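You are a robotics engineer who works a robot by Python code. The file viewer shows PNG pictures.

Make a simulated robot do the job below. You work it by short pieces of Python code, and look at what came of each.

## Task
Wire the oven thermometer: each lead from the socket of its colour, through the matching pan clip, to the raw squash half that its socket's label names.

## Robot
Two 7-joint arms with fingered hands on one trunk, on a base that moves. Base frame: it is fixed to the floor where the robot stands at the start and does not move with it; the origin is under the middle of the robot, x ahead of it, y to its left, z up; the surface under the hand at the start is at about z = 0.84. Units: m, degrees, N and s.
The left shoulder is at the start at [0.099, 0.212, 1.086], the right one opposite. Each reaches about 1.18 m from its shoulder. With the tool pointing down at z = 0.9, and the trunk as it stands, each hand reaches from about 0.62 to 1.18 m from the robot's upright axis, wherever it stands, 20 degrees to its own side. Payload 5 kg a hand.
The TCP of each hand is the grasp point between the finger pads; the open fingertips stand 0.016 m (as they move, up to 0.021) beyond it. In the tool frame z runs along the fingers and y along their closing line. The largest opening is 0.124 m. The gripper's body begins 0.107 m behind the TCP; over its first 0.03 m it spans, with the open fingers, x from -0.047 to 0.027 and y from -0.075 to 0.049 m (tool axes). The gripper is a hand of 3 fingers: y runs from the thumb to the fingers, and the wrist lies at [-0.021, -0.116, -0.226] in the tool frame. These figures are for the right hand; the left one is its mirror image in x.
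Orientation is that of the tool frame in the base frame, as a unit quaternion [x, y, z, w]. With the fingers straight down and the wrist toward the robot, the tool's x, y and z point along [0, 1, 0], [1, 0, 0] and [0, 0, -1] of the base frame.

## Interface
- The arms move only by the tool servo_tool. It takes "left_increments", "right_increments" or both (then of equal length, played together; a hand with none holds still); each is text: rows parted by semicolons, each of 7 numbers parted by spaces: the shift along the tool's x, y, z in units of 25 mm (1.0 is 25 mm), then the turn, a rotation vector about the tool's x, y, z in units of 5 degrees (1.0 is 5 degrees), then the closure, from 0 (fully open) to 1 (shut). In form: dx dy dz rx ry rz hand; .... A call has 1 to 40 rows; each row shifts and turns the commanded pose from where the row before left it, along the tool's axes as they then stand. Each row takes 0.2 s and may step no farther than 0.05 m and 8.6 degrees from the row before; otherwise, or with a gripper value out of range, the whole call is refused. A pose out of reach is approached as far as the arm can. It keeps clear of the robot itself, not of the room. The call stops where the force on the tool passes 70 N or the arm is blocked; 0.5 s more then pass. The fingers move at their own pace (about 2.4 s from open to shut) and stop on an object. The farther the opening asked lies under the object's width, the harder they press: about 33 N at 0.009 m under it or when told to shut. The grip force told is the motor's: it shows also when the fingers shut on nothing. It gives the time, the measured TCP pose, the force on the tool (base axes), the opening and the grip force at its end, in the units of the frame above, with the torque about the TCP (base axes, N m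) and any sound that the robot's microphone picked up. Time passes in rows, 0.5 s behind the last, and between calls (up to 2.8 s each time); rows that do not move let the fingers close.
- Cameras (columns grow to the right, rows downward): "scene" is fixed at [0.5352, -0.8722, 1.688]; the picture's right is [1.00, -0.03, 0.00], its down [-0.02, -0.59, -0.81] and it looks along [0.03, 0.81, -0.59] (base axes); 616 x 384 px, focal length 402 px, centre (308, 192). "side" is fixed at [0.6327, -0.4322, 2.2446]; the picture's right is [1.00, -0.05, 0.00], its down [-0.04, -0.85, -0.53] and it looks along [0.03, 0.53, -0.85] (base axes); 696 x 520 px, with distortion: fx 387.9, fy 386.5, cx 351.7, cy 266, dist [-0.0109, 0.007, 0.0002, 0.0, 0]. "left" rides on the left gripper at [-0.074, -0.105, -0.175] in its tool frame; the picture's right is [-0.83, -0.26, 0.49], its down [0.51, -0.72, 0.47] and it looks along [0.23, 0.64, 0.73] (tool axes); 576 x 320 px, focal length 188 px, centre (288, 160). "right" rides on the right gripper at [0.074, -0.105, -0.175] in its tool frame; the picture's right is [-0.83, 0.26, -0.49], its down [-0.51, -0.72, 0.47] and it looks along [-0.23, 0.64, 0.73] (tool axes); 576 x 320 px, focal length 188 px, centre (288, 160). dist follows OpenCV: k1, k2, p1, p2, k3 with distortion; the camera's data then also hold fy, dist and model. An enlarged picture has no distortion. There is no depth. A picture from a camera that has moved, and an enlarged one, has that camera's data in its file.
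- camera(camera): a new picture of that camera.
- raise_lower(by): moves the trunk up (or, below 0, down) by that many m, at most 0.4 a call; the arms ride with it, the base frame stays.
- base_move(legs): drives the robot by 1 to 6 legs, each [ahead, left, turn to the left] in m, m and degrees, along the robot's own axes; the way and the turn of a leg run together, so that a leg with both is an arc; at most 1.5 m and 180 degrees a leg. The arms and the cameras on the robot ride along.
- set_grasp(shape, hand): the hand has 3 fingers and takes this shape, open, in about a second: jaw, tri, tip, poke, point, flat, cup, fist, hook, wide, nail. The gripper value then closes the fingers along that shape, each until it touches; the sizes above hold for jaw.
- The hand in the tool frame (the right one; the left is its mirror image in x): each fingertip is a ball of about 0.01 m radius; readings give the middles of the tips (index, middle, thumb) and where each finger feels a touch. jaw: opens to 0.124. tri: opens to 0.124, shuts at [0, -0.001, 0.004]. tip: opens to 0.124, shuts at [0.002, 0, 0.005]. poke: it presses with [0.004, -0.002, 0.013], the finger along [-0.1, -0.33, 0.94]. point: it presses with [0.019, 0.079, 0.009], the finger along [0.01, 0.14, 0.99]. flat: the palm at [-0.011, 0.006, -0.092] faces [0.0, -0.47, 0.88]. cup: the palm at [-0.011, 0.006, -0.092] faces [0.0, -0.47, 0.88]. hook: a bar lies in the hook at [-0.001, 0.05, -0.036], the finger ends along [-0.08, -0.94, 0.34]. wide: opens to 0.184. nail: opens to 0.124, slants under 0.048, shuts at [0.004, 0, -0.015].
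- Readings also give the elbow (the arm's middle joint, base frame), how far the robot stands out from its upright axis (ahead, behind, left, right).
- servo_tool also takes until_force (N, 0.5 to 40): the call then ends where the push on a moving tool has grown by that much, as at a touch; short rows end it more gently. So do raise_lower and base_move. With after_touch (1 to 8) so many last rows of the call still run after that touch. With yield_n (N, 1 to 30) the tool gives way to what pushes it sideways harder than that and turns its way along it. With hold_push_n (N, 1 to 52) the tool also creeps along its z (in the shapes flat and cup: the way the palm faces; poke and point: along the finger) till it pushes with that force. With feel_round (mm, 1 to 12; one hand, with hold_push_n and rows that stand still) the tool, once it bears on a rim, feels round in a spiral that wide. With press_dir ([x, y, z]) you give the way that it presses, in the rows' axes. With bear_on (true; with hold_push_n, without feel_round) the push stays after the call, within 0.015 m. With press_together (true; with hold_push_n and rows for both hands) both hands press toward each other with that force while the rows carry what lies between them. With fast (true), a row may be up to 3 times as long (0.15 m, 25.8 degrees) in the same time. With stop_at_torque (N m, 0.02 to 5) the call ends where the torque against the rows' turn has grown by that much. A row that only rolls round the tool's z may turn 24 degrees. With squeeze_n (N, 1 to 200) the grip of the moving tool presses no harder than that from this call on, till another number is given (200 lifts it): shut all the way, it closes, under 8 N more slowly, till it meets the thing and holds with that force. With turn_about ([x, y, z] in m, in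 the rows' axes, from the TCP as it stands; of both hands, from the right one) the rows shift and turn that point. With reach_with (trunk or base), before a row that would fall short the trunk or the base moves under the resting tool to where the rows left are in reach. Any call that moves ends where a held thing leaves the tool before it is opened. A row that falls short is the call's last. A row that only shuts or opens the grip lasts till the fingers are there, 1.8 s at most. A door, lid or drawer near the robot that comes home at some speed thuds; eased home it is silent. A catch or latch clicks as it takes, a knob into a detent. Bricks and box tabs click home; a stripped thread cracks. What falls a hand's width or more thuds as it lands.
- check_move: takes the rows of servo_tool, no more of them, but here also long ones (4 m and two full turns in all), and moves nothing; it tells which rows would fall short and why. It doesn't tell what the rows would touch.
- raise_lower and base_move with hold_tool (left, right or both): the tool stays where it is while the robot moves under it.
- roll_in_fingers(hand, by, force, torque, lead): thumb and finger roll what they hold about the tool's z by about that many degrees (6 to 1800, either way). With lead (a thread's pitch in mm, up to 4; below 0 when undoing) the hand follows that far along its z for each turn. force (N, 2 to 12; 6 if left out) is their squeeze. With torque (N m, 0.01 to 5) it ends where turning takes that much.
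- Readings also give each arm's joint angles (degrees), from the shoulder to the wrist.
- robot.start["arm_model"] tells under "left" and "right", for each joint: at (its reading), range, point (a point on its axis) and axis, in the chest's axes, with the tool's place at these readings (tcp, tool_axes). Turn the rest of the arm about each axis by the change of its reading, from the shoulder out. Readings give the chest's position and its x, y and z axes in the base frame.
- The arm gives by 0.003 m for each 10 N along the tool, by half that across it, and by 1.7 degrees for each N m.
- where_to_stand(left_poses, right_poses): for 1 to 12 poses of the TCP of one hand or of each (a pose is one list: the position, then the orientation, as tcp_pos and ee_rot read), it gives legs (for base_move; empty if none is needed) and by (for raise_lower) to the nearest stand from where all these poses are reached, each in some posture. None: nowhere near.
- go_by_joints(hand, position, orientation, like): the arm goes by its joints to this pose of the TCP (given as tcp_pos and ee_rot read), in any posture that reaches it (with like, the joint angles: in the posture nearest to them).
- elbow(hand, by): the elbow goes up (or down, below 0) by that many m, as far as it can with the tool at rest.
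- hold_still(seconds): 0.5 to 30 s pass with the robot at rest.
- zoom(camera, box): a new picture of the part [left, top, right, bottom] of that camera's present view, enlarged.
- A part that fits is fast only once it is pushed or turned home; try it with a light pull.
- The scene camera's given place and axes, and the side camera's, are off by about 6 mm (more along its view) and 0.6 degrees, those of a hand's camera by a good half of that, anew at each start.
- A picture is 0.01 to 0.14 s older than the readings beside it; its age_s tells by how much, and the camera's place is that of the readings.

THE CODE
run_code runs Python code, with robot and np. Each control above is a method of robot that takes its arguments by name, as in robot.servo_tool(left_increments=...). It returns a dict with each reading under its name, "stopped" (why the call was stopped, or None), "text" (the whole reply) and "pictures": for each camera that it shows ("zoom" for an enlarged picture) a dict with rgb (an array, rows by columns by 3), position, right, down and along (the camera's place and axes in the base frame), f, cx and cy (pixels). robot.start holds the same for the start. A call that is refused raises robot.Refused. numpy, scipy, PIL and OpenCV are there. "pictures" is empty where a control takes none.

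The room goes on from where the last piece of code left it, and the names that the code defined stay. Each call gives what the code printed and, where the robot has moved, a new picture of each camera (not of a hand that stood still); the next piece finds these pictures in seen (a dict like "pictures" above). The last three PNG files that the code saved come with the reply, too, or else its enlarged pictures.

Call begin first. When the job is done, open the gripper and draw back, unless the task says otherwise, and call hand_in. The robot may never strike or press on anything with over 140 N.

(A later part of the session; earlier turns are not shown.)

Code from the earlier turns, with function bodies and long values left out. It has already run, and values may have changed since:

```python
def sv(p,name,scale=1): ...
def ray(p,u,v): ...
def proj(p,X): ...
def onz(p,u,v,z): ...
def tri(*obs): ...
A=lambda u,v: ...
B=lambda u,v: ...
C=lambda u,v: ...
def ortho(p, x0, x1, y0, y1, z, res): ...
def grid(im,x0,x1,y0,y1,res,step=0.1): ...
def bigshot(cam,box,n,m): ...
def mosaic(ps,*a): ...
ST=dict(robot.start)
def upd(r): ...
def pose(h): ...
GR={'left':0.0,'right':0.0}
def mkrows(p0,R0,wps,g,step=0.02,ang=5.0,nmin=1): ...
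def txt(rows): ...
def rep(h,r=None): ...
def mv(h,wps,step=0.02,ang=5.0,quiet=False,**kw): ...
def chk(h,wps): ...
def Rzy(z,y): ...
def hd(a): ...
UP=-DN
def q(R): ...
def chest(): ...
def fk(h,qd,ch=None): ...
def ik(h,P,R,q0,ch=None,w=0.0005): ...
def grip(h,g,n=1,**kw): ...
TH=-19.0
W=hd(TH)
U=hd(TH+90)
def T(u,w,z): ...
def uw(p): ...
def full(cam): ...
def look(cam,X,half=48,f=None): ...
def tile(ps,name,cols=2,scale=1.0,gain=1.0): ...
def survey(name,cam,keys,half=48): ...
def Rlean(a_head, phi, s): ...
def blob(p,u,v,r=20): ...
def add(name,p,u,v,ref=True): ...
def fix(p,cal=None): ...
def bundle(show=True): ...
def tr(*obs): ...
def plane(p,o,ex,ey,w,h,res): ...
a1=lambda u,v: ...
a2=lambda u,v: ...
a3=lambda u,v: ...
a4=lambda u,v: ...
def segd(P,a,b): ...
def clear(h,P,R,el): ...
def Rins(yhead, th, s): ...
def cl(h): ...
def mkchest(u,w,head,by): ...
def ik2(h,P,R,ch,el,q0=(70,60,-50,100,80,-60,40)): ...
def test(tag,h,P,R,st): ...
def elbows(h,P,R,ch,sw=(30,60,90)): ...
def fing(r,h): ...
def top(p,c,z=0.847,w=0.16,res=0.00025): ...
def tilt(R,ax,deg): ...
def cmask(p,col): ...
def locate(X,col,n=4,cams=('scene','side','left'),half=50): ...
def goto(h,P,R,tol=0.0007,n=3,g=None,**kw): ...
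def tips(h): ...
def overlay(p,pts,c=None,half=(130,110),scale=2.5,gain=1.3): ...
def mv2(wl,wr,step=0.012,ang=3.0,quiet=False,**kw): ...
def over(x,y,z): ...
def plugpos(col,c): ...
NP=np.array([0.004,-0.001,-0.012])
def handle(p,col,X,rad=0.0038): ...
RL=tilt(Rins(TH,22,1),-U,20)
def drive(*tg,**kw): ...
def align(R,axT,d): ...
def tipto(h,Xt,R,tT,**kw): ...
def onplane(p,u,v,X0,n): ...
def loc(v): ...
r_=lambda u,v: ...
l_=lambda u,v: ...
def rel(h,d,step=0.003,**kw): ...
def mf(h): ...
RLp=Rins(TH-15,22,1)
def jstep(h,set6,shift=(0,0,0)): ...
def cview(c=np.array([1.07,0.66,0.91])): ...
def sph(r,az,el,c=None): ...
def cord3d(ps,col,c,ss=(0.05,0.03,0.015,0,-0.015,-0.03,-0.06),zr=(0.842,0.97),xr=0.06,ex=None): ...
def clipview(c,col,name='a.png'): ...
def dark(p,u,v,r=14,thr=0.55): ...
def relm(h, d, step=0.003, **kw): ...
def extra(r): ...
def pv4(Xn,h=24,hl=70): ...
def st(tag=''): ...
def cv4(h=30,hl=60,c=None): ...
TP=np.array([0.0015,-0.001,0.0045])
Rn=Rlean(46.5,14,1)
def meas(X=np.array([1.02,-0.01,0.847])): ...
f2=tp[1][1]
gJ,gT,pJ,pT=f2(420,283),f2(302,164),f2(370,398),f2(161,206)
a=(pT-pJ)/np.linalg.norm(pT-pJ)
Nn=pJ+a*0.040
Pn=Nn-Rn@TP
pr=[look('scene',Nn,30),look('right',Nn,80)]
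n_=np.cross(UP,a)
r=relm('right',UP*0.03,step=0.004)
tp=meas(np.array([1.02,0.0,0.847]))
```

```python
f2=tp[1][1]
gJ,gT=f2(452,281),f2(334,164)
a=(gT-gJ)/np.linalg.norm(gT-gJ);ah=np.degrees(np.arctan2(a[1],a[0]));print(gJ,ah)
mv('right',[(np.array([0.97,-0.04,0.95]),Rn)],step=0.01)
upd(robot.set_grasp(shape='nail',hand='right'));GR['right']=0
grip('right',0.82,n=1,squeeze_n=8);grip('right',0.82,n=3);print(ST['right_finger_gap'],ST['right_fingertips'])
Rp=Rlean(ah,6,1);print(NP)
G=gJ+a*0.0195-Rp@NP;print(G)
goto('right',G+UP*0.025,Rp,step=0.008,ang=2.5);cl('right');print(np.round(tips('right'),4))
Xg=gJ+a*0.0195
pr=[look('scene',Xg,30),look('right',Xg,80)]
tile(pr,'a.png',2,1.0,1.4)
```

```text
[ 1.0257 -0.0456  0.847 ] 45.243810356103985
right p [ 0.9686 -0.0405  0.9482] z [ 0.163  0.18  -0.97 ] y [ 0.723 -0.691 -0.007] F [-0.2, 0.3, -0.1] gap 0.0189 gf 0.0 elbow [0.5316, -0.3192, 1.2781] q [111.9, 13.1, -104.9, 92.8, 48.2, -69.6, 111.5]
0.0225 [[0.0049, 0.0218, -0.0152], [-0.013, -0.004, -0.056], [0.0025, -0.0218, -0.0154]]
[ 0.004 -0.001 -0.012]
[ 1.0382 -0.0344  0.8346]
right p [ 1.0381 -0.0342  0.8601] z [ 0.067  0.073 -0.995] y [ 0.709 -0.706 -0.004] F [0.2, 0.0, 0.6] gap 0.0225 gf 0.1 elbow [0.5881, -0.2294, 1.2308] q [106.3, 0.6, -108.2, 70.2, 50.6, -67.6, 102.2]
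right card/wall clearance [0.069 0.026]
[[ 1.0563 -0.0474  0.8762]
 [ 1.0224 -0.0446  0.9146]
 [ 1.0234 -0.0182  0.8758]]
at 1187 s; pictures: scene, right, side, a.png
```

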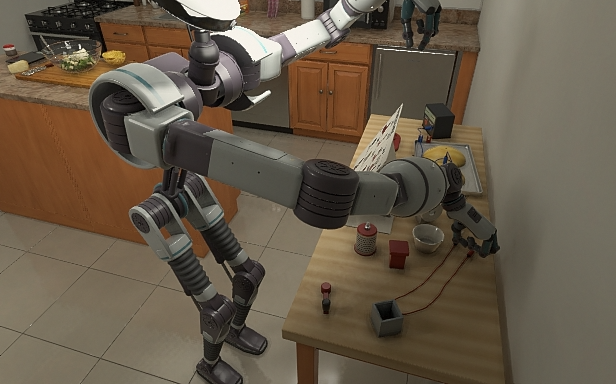

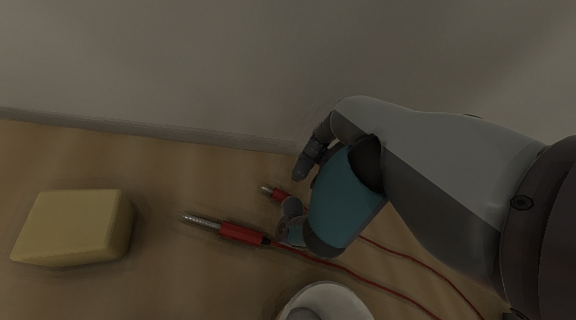

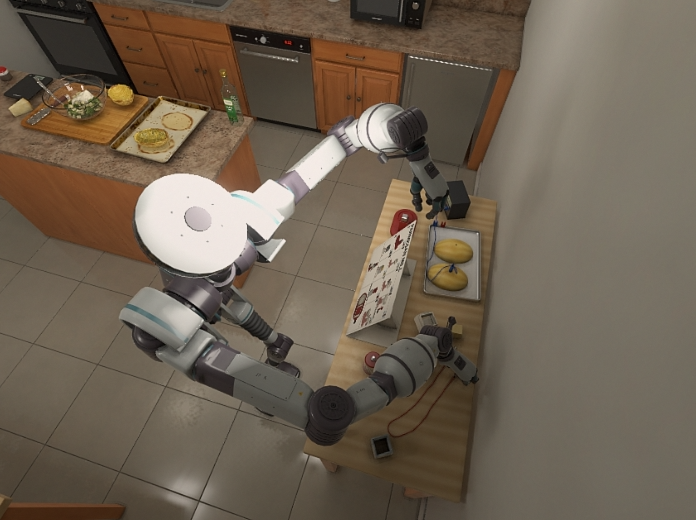

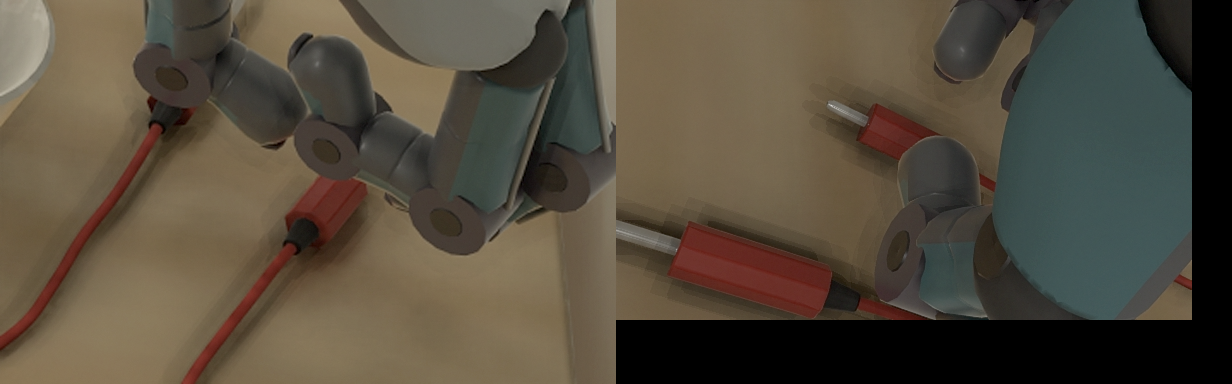

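```python
r=relm('right',-UP*0.030,step=0.002,until_force=3);rep('right');print(np.round(tips('right'),4),r.get('right_touch'))
r=grip('right',1.0,n=1,squeeze_n=8,hold_push_n=3);rep('right');print(r.get('right_touch'),ST['right_fingertips'])
pr=[look('scene',Xg,30),look('right',Xg,80)]
tile(pr,'a.png',2,1.0,1.4)
```

```text
>> stopped in row 15 (right hand): the force on the tool changed by as much as was asked; the commanded pose now lies on the row's line, as far along as the tool got
right p [ 1.0378 -0.0356  0.8347] z [ 0.07   0.077 -0.995] y [ 0.709 -0.705 -0.005] F [0.2, -0.8, 0.7] gap 0.0226 gf 0.1 elbow [0.5857, -0.2246, 1.2119] q [104.4, 0.0, -109.1, 68.4, 49.4, -66.1, 102.7]
[[ 1.0559 -0.0488  0.8508]
 [ 1.0219 -0.0462  0.8891]
 [ 1.0223 -0.0193  0.8524]] None
right p [ 1.0388 -0.0344  0.8332] z [ 0.071  0.075 -0.995] y [ 0.71  -0.704 -0.003] F [-0.6, -0.6, 2.4] gap 0.0084 gf 8.4 elbow [0.5872, -0.2259, 1.2163] q [104.3, -0.1, -109.1, 68.3, 49.3, -66.1, 102.8]
[[0.0049, 0.006, -0.0125], None, [0.0037, -0.0085, -0.0134]] [[0.0057, 0.0115, -0.0147], [-0.013, -0.0046, -0.069], [0.0019, -0.0155, -0.0167]]
at 1192 s; pictures: scene, right, side, a.png
```

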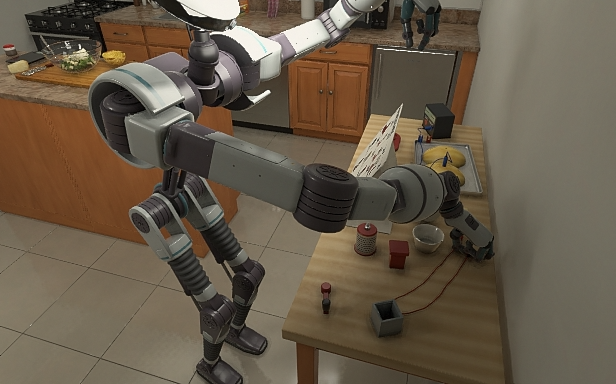

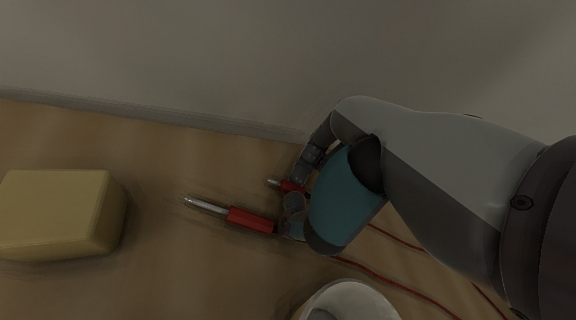

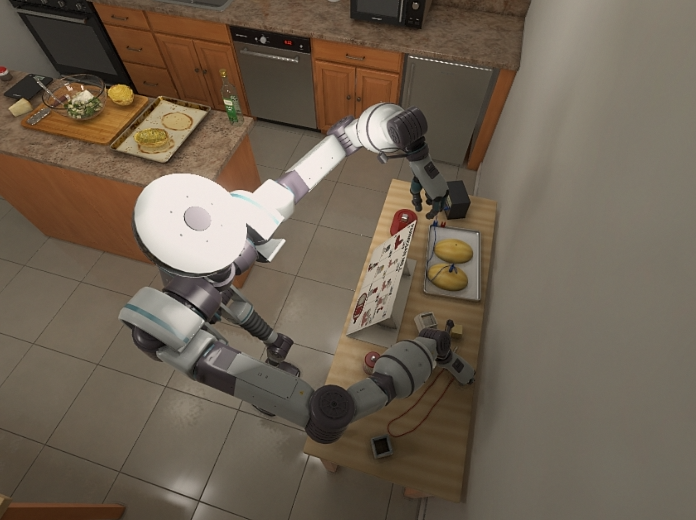

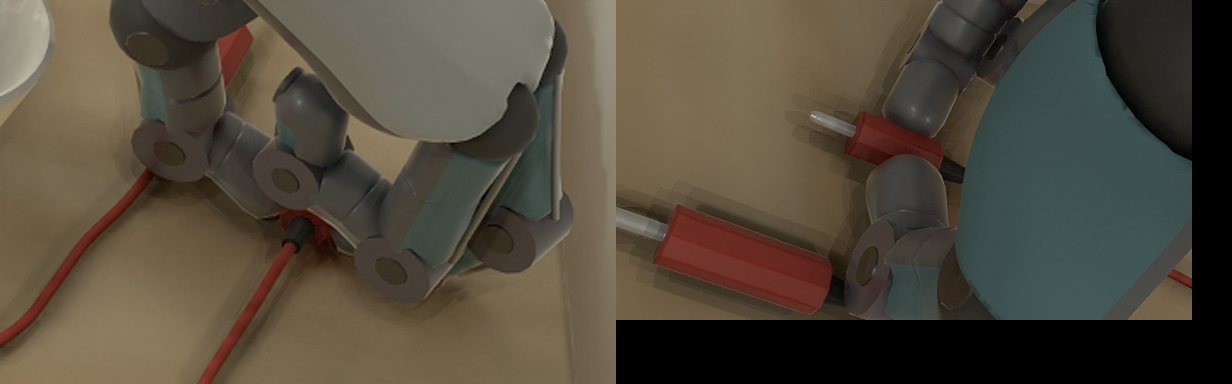

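```python
r=relm('right',UP*0.016,step=0.004);print(r['stopped'],r.get('right_touch'),ST['right_finger_gap'])
r=relm('right',UP*0.05-W*0.02,step=0.006);print(r['stopped'],r.get('right_touch'),ST['right_finger_gap'])
PR,RR=pose('right')
pr=[look('scene',PR,30),look('right',PR-0.012*RR[:,2],40)]
tile(pr,'a.png',2,1.0,1.4)
RH=Rlean(34,80,1)
wp=[(np.array([0.97,-0.09,1.02]),Rlean(44,20,1)),(np.array([0.94,-0.11,1.2]),Rlean(38,50,1)),(np.array([0.96,-0.07,1.42]),RH),(np.array([0.98,-0.02,1.6]),RH),(np.array([0.96,-0.03,1.77]),RH)]
print(chk('right',wp)['text'])
```

```text
None [[0.0045, 0.0044, -0.0128], None, [0.0032, -0.0079, -0.0141]] 0.008
None [[0.0053, 0.0048, -0.0125], None, [0.0029, -0.0082, -0.0134]] 0.008
every row is in reach
right fingertips at the last pose, as now bent (base frame): [[0.954, -0.044, 1.779], [0.898, -0.065, 1.77], [0.937, -0.023, 1.775]]
at 1196 s; pictures: scene, right, side, a.png
```

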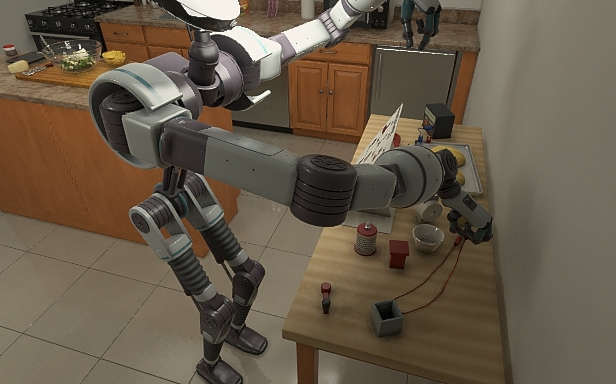

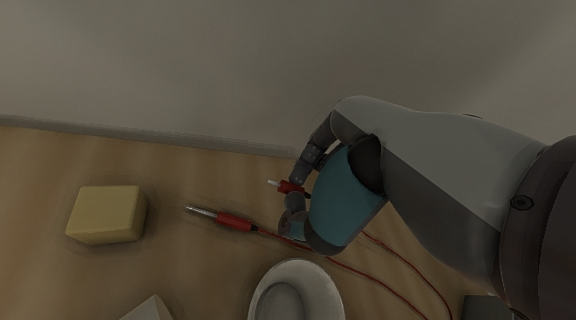

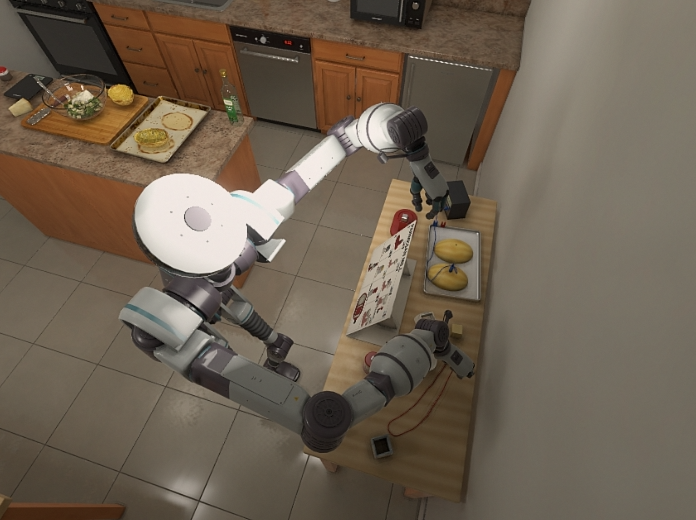

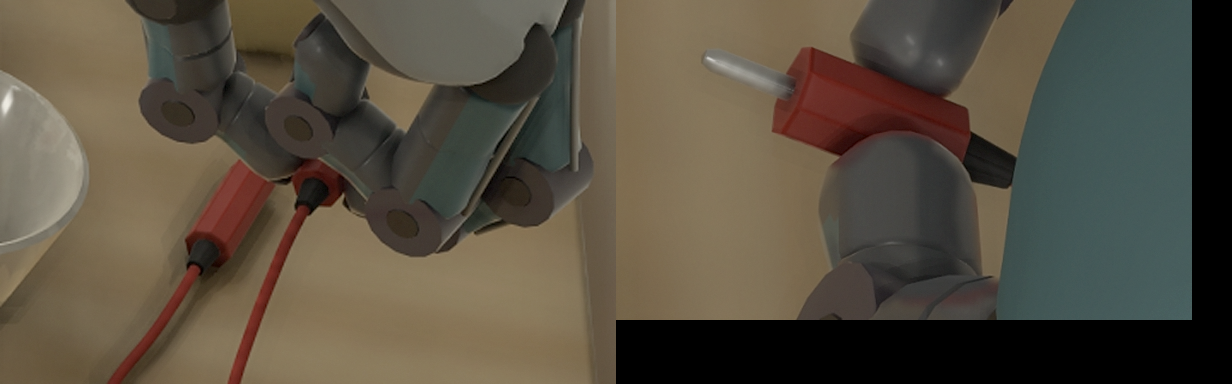

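```python
for w_ in wp[:3]:
    r=mv('right',[w_],step=0.012,ang=2.5,squeeze_n=10);cl('right');print(r.get('right_touch'))
    if r['stopped'] or not r.get('right_touch'): break
```

```text
right p [ 0.9694 -0.09    1.0201] z [ 0.243  0.238 -0.94 ] y [ 0.699 -0.715  0.   ] F [-0.8, 0.5, 0.3] gap 0.0061 gf 9.5 elbow [0.49, -0.3631, 1.3031] q [114.8, 20.3, -101.0, 96.6, 49.7, -67.5, 110.9]
right card/wall clearance [0.146 0.08 ]
[[0.0059, 0.0053, -0.0127], None, [0.003, -0.0075, -0.0126]]
right p [ 0.9391 -0.1106  1.1995] z [ 0.605  0.471 -0.643] y [ 0.615 -0.788  0.001] F [0.2, 0.1, 0.5] gap 0.0061 gf 10.4 elbow [0.3973, -0.4346, 1.3124] q [114.6, 34.6, -88.4, 111.9, 40.2, -61.2, 131.1]
right card/wall clearance [0.239 0.121]
[[0.005, 0.0049, -0.0132], None, [0.0031, -0.008, -0.0117]]
right p [ 0.9607 -0.068   1.421 ] z [ 0.819  0.548 -0.171] y [ 0.556 -0.831 -0.   ] F [-0.5, 0.8, -0.3] gap 0.0056 gf 10.0 elbow [0.4229, -0.4159, 1.3195] q [114.6, 30.5, -74.5, 112.0, 26.4, -60.7, 152.4]
right card/wall clearance [0.328 0.128]
[[0.0052, 0.0049, -0.0134], None, [0.0031, -0.0082, -0.0133]]
at 1207 s; pictures: scene, right, side
```

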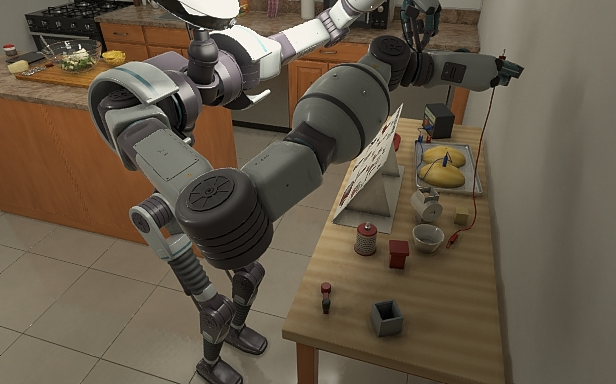

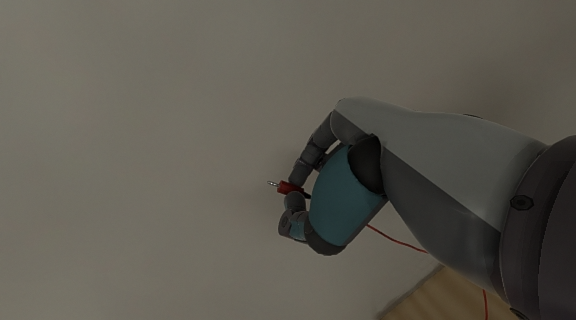

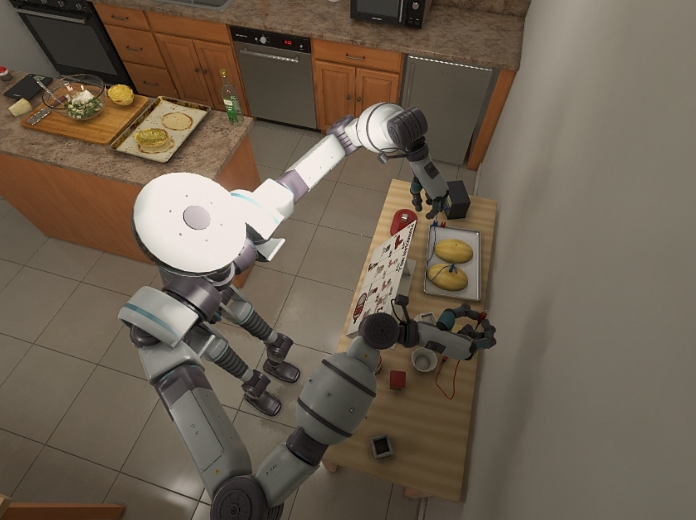

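```python
Xg=np.array([1.0,0.0,0.87])
pr=[look('scene',Xg,45),look('side',Xg,40)]
tile(pr,'a.png',2,1.0,1.3)
```

```text
at 1207 s; pictures: a.png
```

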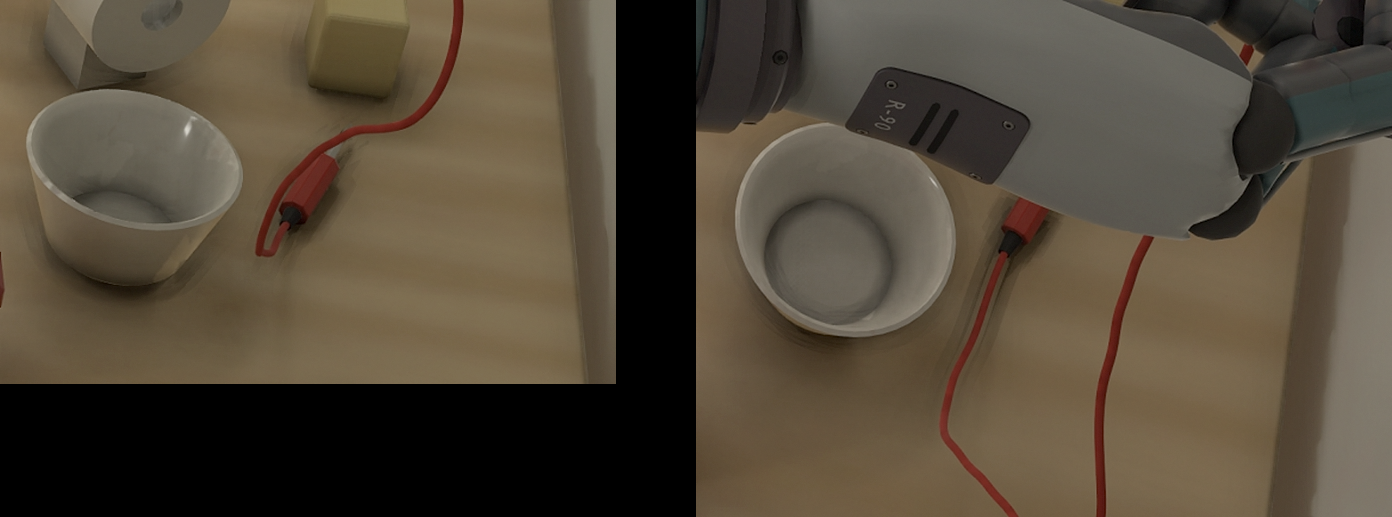

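```python
for w_,s_ in (((np.array([1.005,0.0,1.50]),RH),0.008),((np.array([1.012,0.025,1.64]),RH),0.005),((np.array([0.99,0.0,1.77]),RH),0.008)):
    r=mv('right',[w_],step=s_,ang=2.5);cl('right');print(r.get('right_touch'))
    if r['stopped'] or not r.get('right_touch'): break
```

```text
right p [ 1.0053 -0.0001  1.499 ] z [ 0.818  0.549 -0.173] y [ 0.557 -0.831 -0.003] F [-0.4, -0.1, -0.6] gap 0.0055 gf 9.8 elbow [0.4906, -0.3572, 1.3778] q [122.0, 19.7, -73.2, 101.8, 31.9, -64.0, 150.2]
right card/wall clearance [0.365 0.107]
[[0.0054, 0.0046, -0.0127], None, [0.0028, -0.0082, -0.0125]]
right p [1.0108 0.0259 1.6398] z [ 0.815  0.553 -0.176] y [ 0.562 -0.827  0.005] F [-0.3, 0.2, -0.6] gap 0.0055 gf 9.5 elbow [0.4989, -0.3065, 1.4594] q [131.9, 13.7, -69.0, 89.5, 43.4, -65.0, 141.8]
right card/wall clearance [0.464 0.11 ]
[[0.0052, 0.0044, -0.0132], None, [0.0024, -0.0078, -0.0134]]
right p [0.9889 0.0007 1.77  ] z [ 0.815  0.553 -0.176] y [ 0.562 -0.827  0.005] F [-0.6, -0.9, -0.4] gap 0.0058 gf 10.2 elbow [0.4806, -0.2807, 1.528] q [140.8, 12.2, -64.7, 77.3, 54.6, -65.3, 130.6]
right card/wall clearance [0.552 0.123]
[[0.0044, 0.005, -0.0126], None, [0.0027, -0.0078, -0.0139]]
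at 1221 s; pictures: scene, right, side
```

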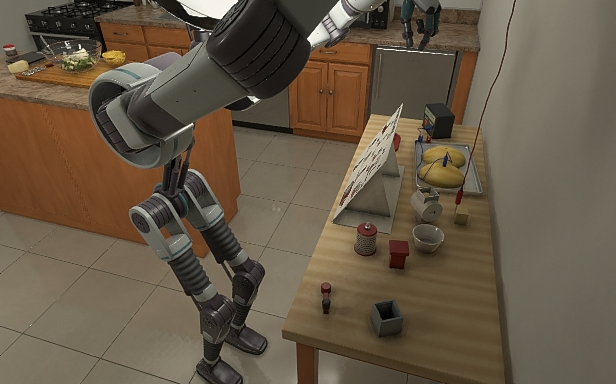

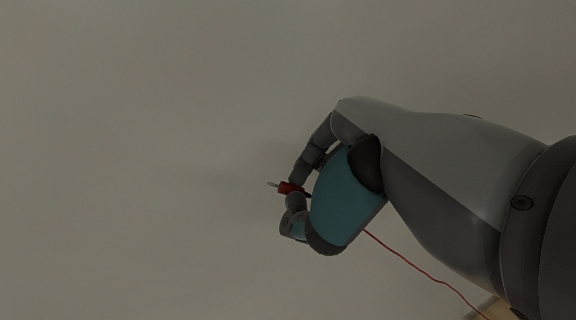

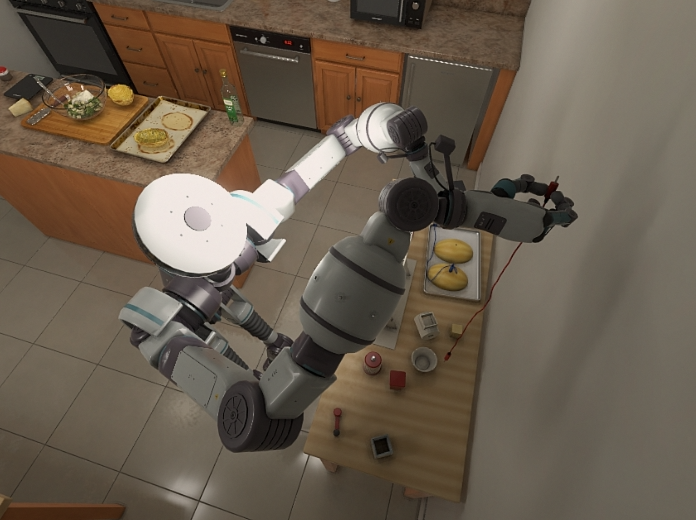

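```python
def smooth(h,P,R,n=34,**kw):
    p0,R0=pose(h);rows=mkrows(p0,R0,[(P,R)],GR[h],1.0,90,n)
    r=upd(robot.servo_tool(**{h+'_increments':txt(rows)},**kw));extra(r);rep(h);return r
print(chk('right',[(np.array([0.75,-0.14,1.77]),RH)])['text'])
r=smooth('right',np.array([0.75,-0.14,1.77]),RH)
b_=T(0.12,0.0,0);drive((b_[0],b_[1],-19),hold_tool='right')
print(chk('right',[(np.array([0.625,-0.155,1.77]),RH)])['text'])
r=smooth('right',np.array([0.625,-0.155,1.77]),RH,n=17);print(r.get('right_touch'));rep('left');cl('left')
```

```text
every row is in reach
right fingertips at the last pose, as now bent (base frame): [[0.747, -0.159, 1.777], [0.689, -0.179, 1.769], [0.728, -0.137, 1.774]]
right p [ 0.7517 -0.1424  1.77  ] z [ 0.816  0.552 -0.17 ] y [ 0.56  -0.829 -0.003] F [-0.1, 0.1, 0.0] gap 0.0055 gf 10.1 elbow [0.3089, -0.4321, 1.4839] q [139.8, 39.8, -54.7, 103.9, 68.6, -74.3, 128.4]
[0.0401, 0.1165, -19.0] None [0.791, 0.26, 0.767, 0.538]
every row is in reach
right fingertips at the last pose, as now bent (base frame): [[0.622, -0.172, 1.779], [0.564, -0.193, 1.77], [0.604, -0.15, 1.775]]
right p [ 0.6271 -0.1561  1.7705] z [ 0.816  0.552 -0.173] y [ 0.561 -0.828  0.002] F [0.2, 0.3, -0.1] gap 0.0055 gf 10.1 elbow [0.2329, -0.4849, 1.4951] q [142.3, 41.6, -57.3, 105.8, 62.9, -81.3, 133.4]
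[[0.0051, 0.0056, -0.0131], None, [0.0029, -0.0085, -0.0132]]
left p [0.6795 0.3536 1.362 ] z [ 0.003  0.004 -1.   ] y [ 0.829 -0.56   0.   ] F [-0.9, -0.3, 1.3] gap 0.0169 gf 0.1 elbow [0.3933, 0.7134, 1.3098] q [106.8, 83.3, -42.0, 117.1, 96.6, -93.2, 20.3]
left card/wall clearance [0.341 0.485]
at 1241 s; pictures: scene, right, left, side
```

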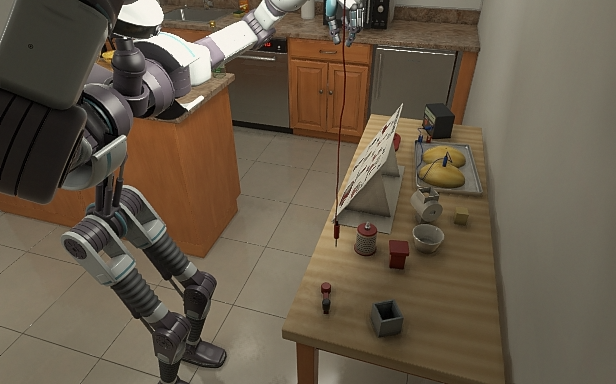

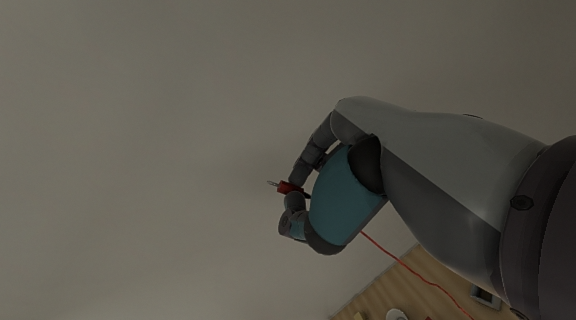

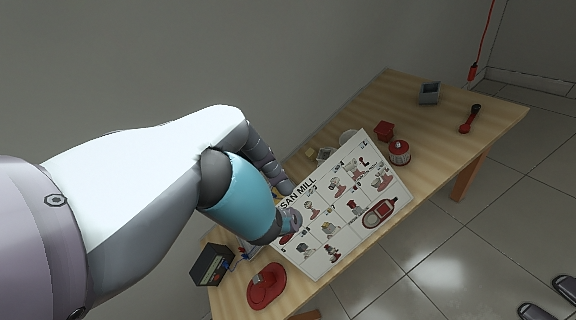

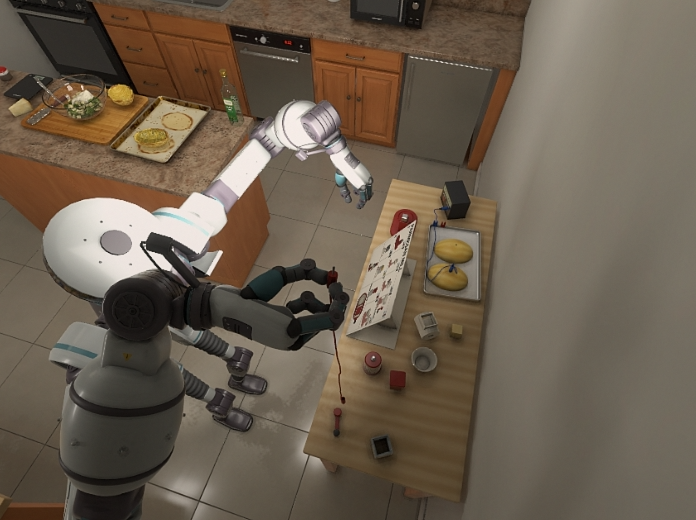

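```python
RP=Rins(TH,22,1)
upd(robot.set_grasp(shape='tri',hand='left'));GR['left']=0
Xh=np.array([0.611,-0.169,1.06])
wpl=[(T(0.3,0.52,1.25),RP,0.5),(Xh+U*0.1+UP*0.01,RP,0.5)]
print(chk('left',wpl)['text'])
mv('left',wpl,step=0.018,ang=3,squeeze_n=6);cl('left')
upd(robot.hold_still(seconds=25))
Xh,ps=locate(Xh,'r',n=4)
tile(ps,'a.png',2,1.0,1.2);print(ST['right_finger_gap'])
```

```text
every row is in reach
left fingertips at the last pose, as now bent (base frame): [[0.705, -0.11, 1.07], [0.71, -0.088, 1.061], [0.575, -0.052, 1.069]]
left p [ 0.644  -0.0738  1.0702] z [-0.125 -0.349 -0.929] y [ 0.945 -0.327 -0.004] F [0.5, 0.3, -0.7] gap 0.0624 gf 0.1 elbow [0.5842, 0.4913, 1.161] q [89.0, 45.8, -65.9, 128.2, 49.0, -78.0, 84.1]
left card/wall clearance [0.131 0.377]
(array([ 0.6142, -0.1692,  1.0611]), array([0.8, 1.2, 0.7])) 3 [[327.5, 201.3], [344.3, 263.0], [280.8, 162.7]]
(array([ 0.6142, -0.1692,  1.0611]), array([0.8, 1.1, 0.6])) 3 [[327.5, 201.3], [344.5, 262.8], [280.8, 162.6]]
(array([ 0.6142, -0.1692,  1.0611]), array([0.8, 1.1, 0.7])) 3 [[327.5, 201.3], [344.4, 262.8], [280.8, 162.7]]
(array([ 0.6142, -0.1693,  1.0611]), array([0.8, 1.2, 0.7])) 3 [[327.6, 201.3], [344.3, 263.3], [280.8, 162.7]]
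0.0059
at 1276 s; pictures: scene, left, side, a.png
```

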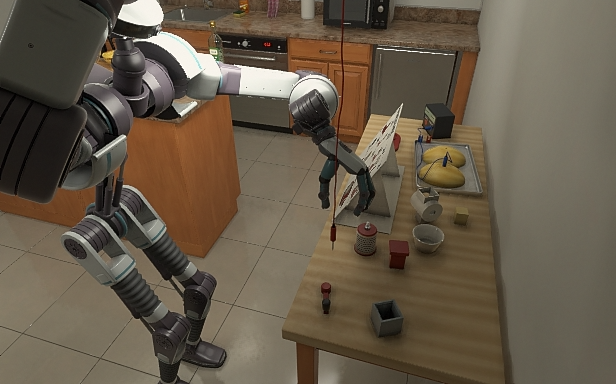

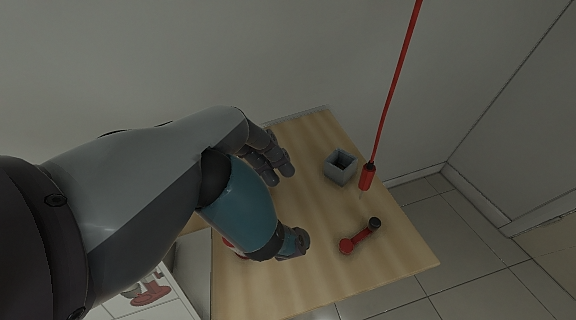

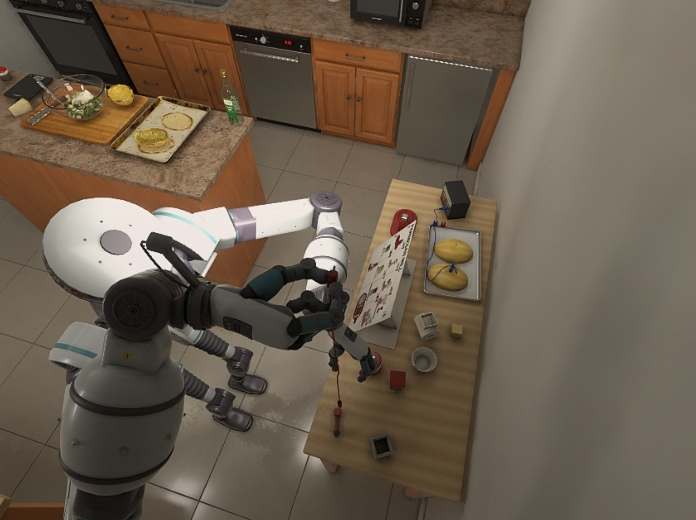

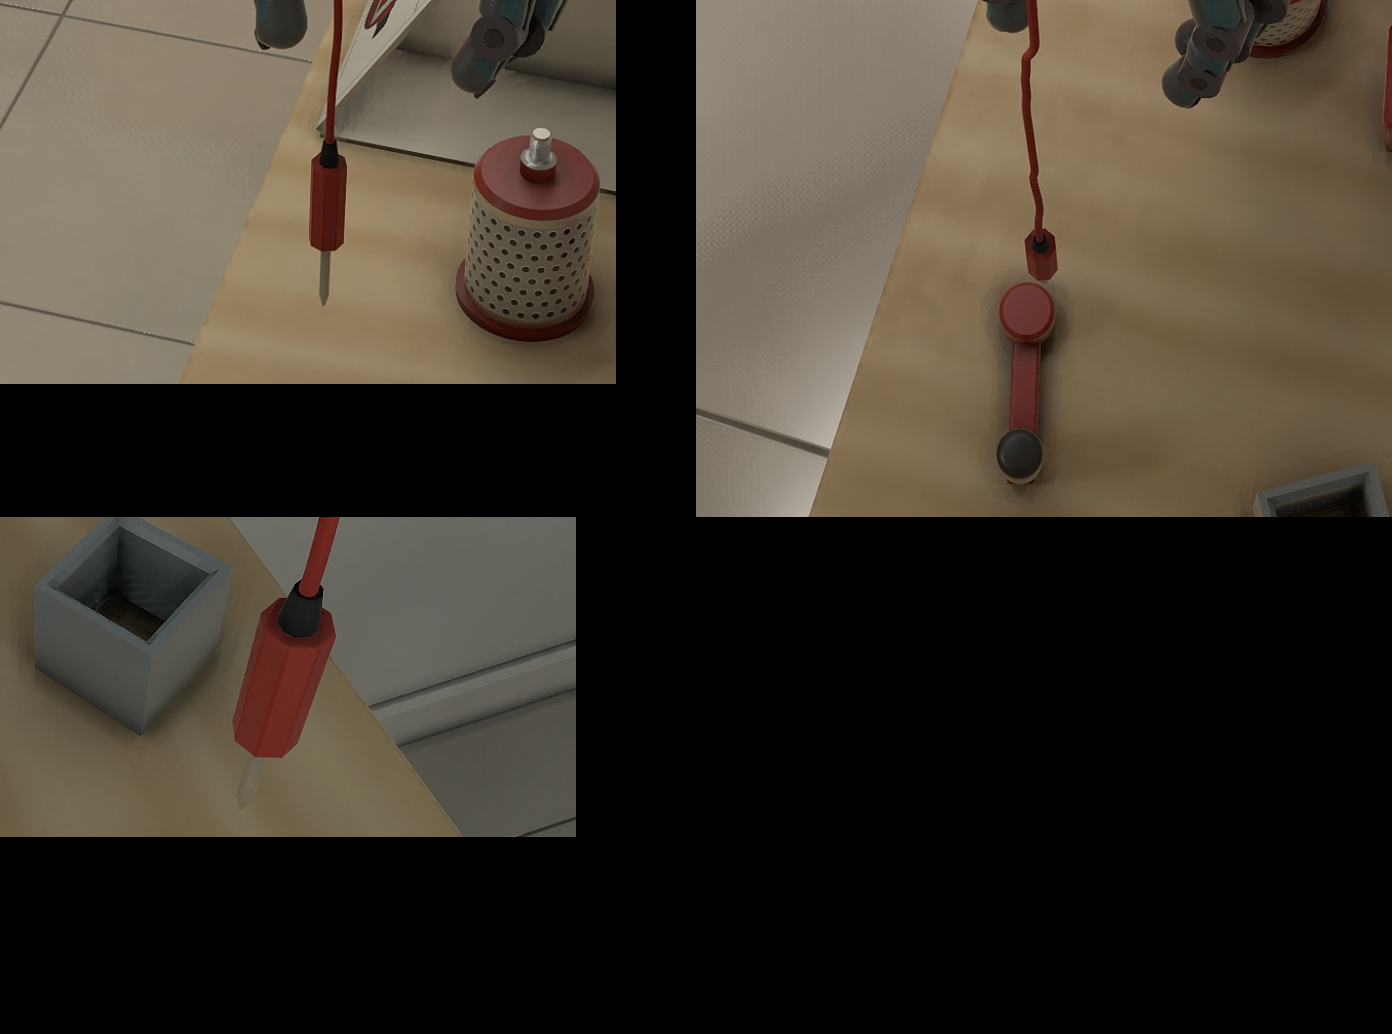

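```python
Gp=Xh+UP*0.004-RP@np.array([0,0.002,0.004])
mv('left',[(Gp+U*0.04,RP,0.6)],step=0.008,quiet=True)
goto('left',Gp,RP,step=0.005,g=0.6);print(np.round(tips('left'),4))
upd(robot.hold_still(seconds=1))
X_,ps=locate(Xh,'r',n=1,half=40)
PL,RLc=pose('left');print(RLc.T@(X_-PL))
tile(ps,'a.png',2,1.0,1.2)
```

```text
left p [ 0.6127 -0.1666  1.0686] z [-0.122 -0.36  -0.925] y [ 0.946 -0.324  0.001] F [-0.1, 0.6, 1.2] gap 0.0493 gf 0.1 elbow [0.6111, 0.3884, 1.1464] q [91.0, 33.1, -69.2, 124.2, 43.8, -83.5, 90.3]
[[ 0.6412 -0.1905  1.0684]
 [ 0.6488 -0.1685  1.0588]
 [ 0.5785 -0.1566  1.0651]]
(array([ 0.6143, -0.1693,  1.0614]), array([0.5, 1.5, 1.2])) 3 [[321.8, 206.8], [334.4, 265.2], [281.6, 182.2]]
[0.0007 0.0023 0.0075]
at 1282 s; pictures: scene, left, side, a.png
```

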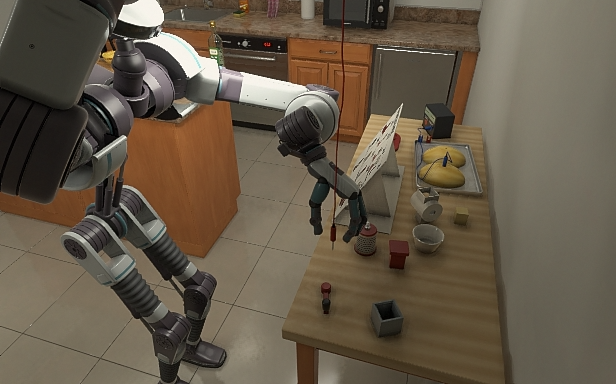

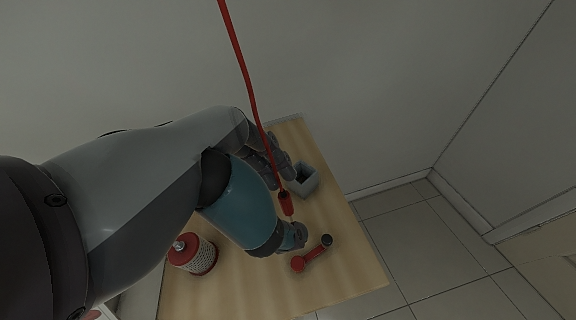

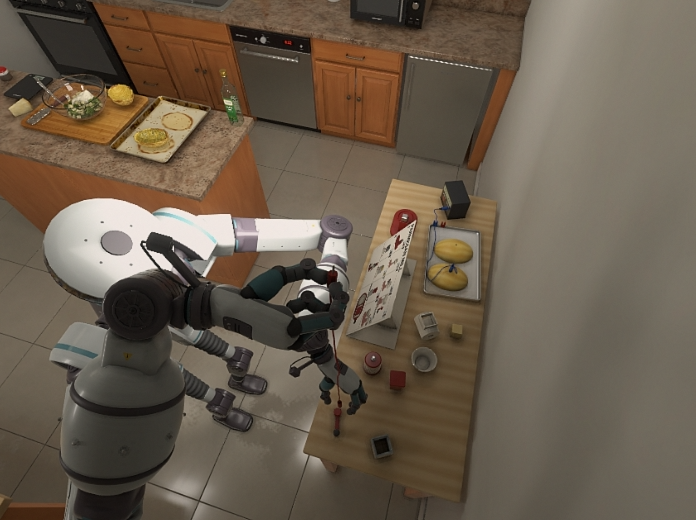

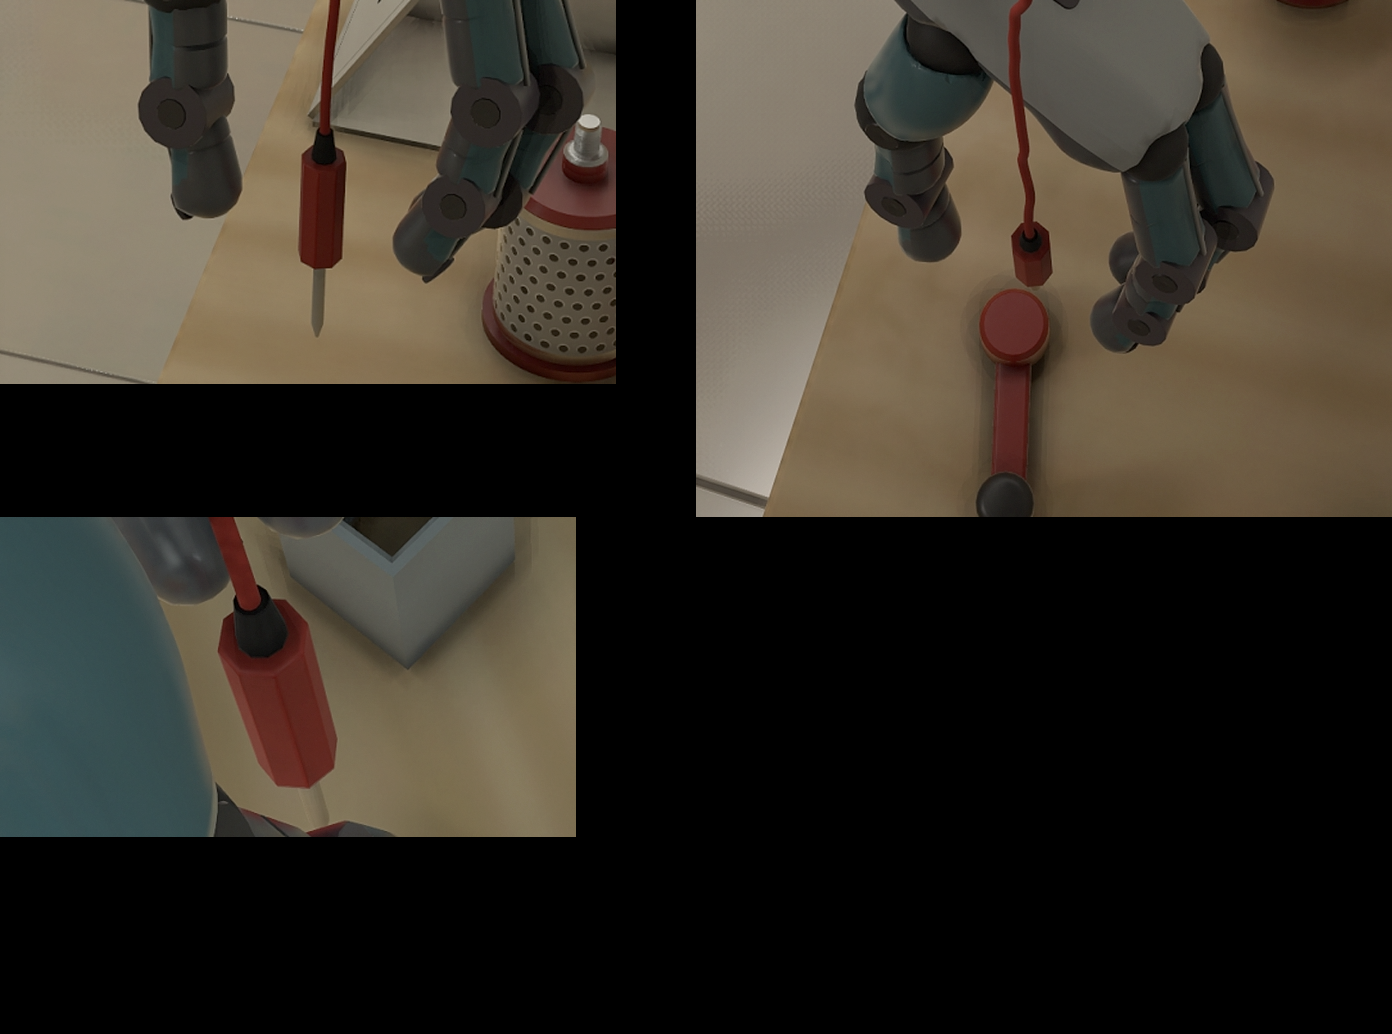

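```python
for g in (0.70,0.76,0.82,0.86,0.90,0.94,1.0):
    r=grip('left',g,squeeze_n=5);print(g,ST['left_finger_gap'],ST['left_grasp_force'],r.get('left_touch'))
r=grip('left',1.0,n=6);print(ST['left_finger_gap'],ST['left_grasp_force'],r.get('left_touch'),ST['left_fingertips'],ST['left_force'],ST['right_force'])
ps=[look('scene',Xh,32),look('side',Xh,29),look('left',Xh,45)]
tile(ps,'a.png',2,1.0,1.2)
```

```text
0.7 0.0366 0.1 None
0.76 0.0309 0.2 None
0.82 0.024 0.0 None
0.86 0.0171 0.2 None
0.9 0.0129 0.2 None
0.94 0.0085 3.3 [None, [0.0075, 0.0064, 0.0059], [0.0008, -0.0041, 0.0045]]
1.0 0.0084 2.9 [None, [0.0066, 0.0065, 0.0057], [0.0, -0.0051, 0.0036]]
0.0073 3.1 [[-0.0059, 0.0064, 0.0013], [0.0074, 0.0071, 0.0059], [0.0007, -0.0037, 0.0037]] [[-0.012, 0.013, 0.0052], [0.0124, 0.0127, 0.0051], [-0.0013, -0.0128, 0.003]] [0.0, -0.1, -0.6] [0.3, 0.0, -0.7]
at 1291 s; pictures: scene, left, side, a.png
```

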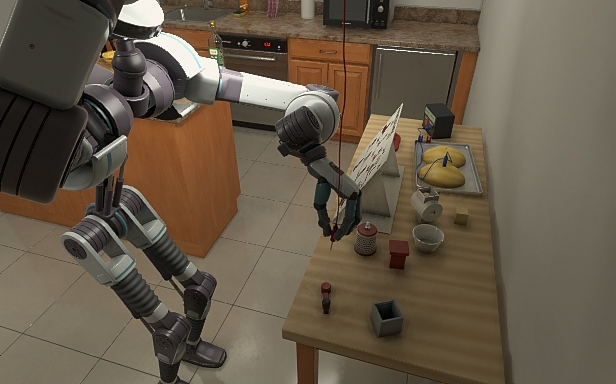

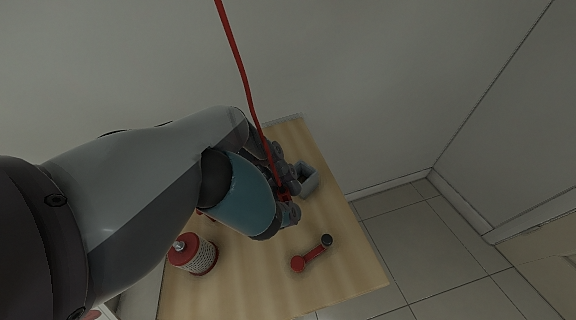

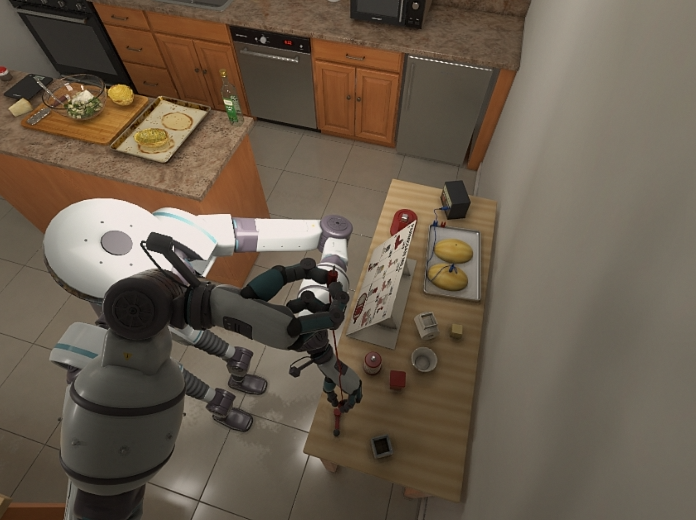

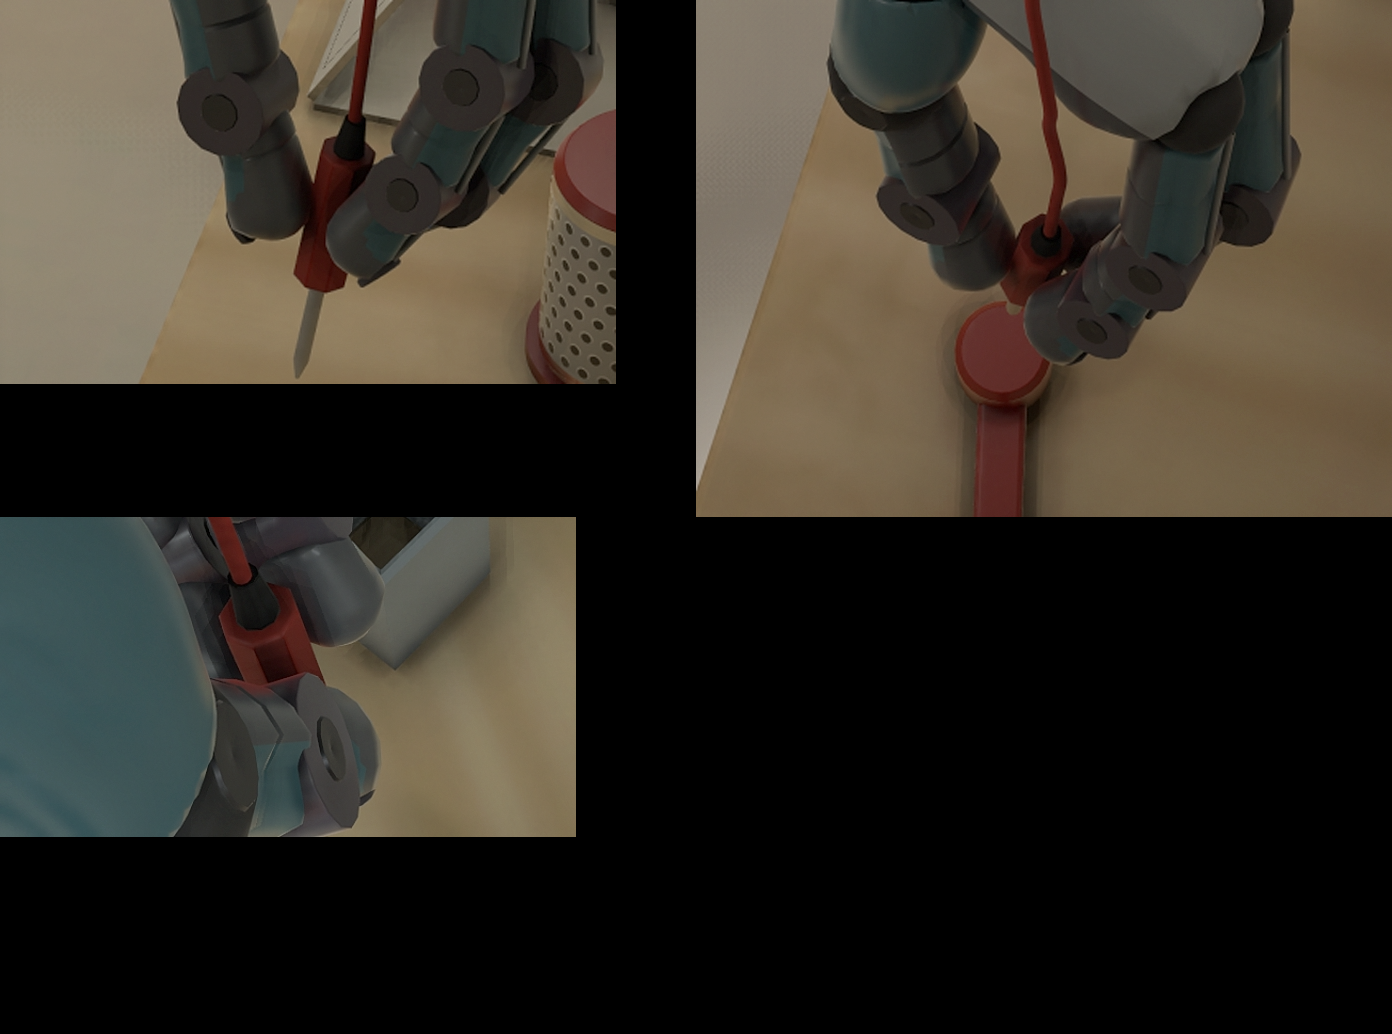

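```python
PR,RR=pose('right')
r=mv('right',[(PR-UP*0.03-U*0.03,RR)],step=0.006);print(r.get('left_touch'),ST['left_grasp_force'],ST['left_finger_gap'])
print(np.round(RL,2),np.round(RLp,2))
RRc=Rlean(20,50,1)
print(chk('left',[(T(0.2,0.62,1.25),RLp),(T(0.33,0.62,1.45),RLp)])['text']);print(chk('right',[(T(-0.05,0.66,1.65),RH),(T(-0.05,0.66,1.45),RRc)])['text'])
```

```text
right p [ 0.616  -0.1834  1.7419] z [ 0.816  0.551 -0.173] y [ 0.559 -0.829  0.   ] F [-0.7, -0.3, -1.2] gap 0.0062 gf 10.2 elbow [0.2119, -0.5125, 1.4689] q [139.6, 46.4, -56.7, 109.9, 63.5, -79.5, 133.1]
[[-0.0061, 0.007, 0.0019], [0.0075, 0.0074, 0.0054], [0.0005, -0.004, 0.0035]] 3.6 0.0073
[[ 0.42  0.89  0.18]
 [ 0.83 -0.31 -0.46]
 [-0.35  0.34 -0.87]] [[ 0.52  0.83 -0.21]
 [ 0.77 -0.56 -0.31]
 [-0.37  0.   -0.93]]
every row is in reach
left fingertips at the last pose, as now bent (base frame): [[0.694, 0.09, 1.453], [0.707, 0.109, 1.444], [0.679, 0.114, 1.45]]
every row is in reach
right fingertips at the last pose, as now bent (base frame): [[0.604, -0.275, 1.463], [0.547, -0.281, 1.485], [0.59, -0.251, 1.462]]
at 1293 s; pictures: scene, right, side
```

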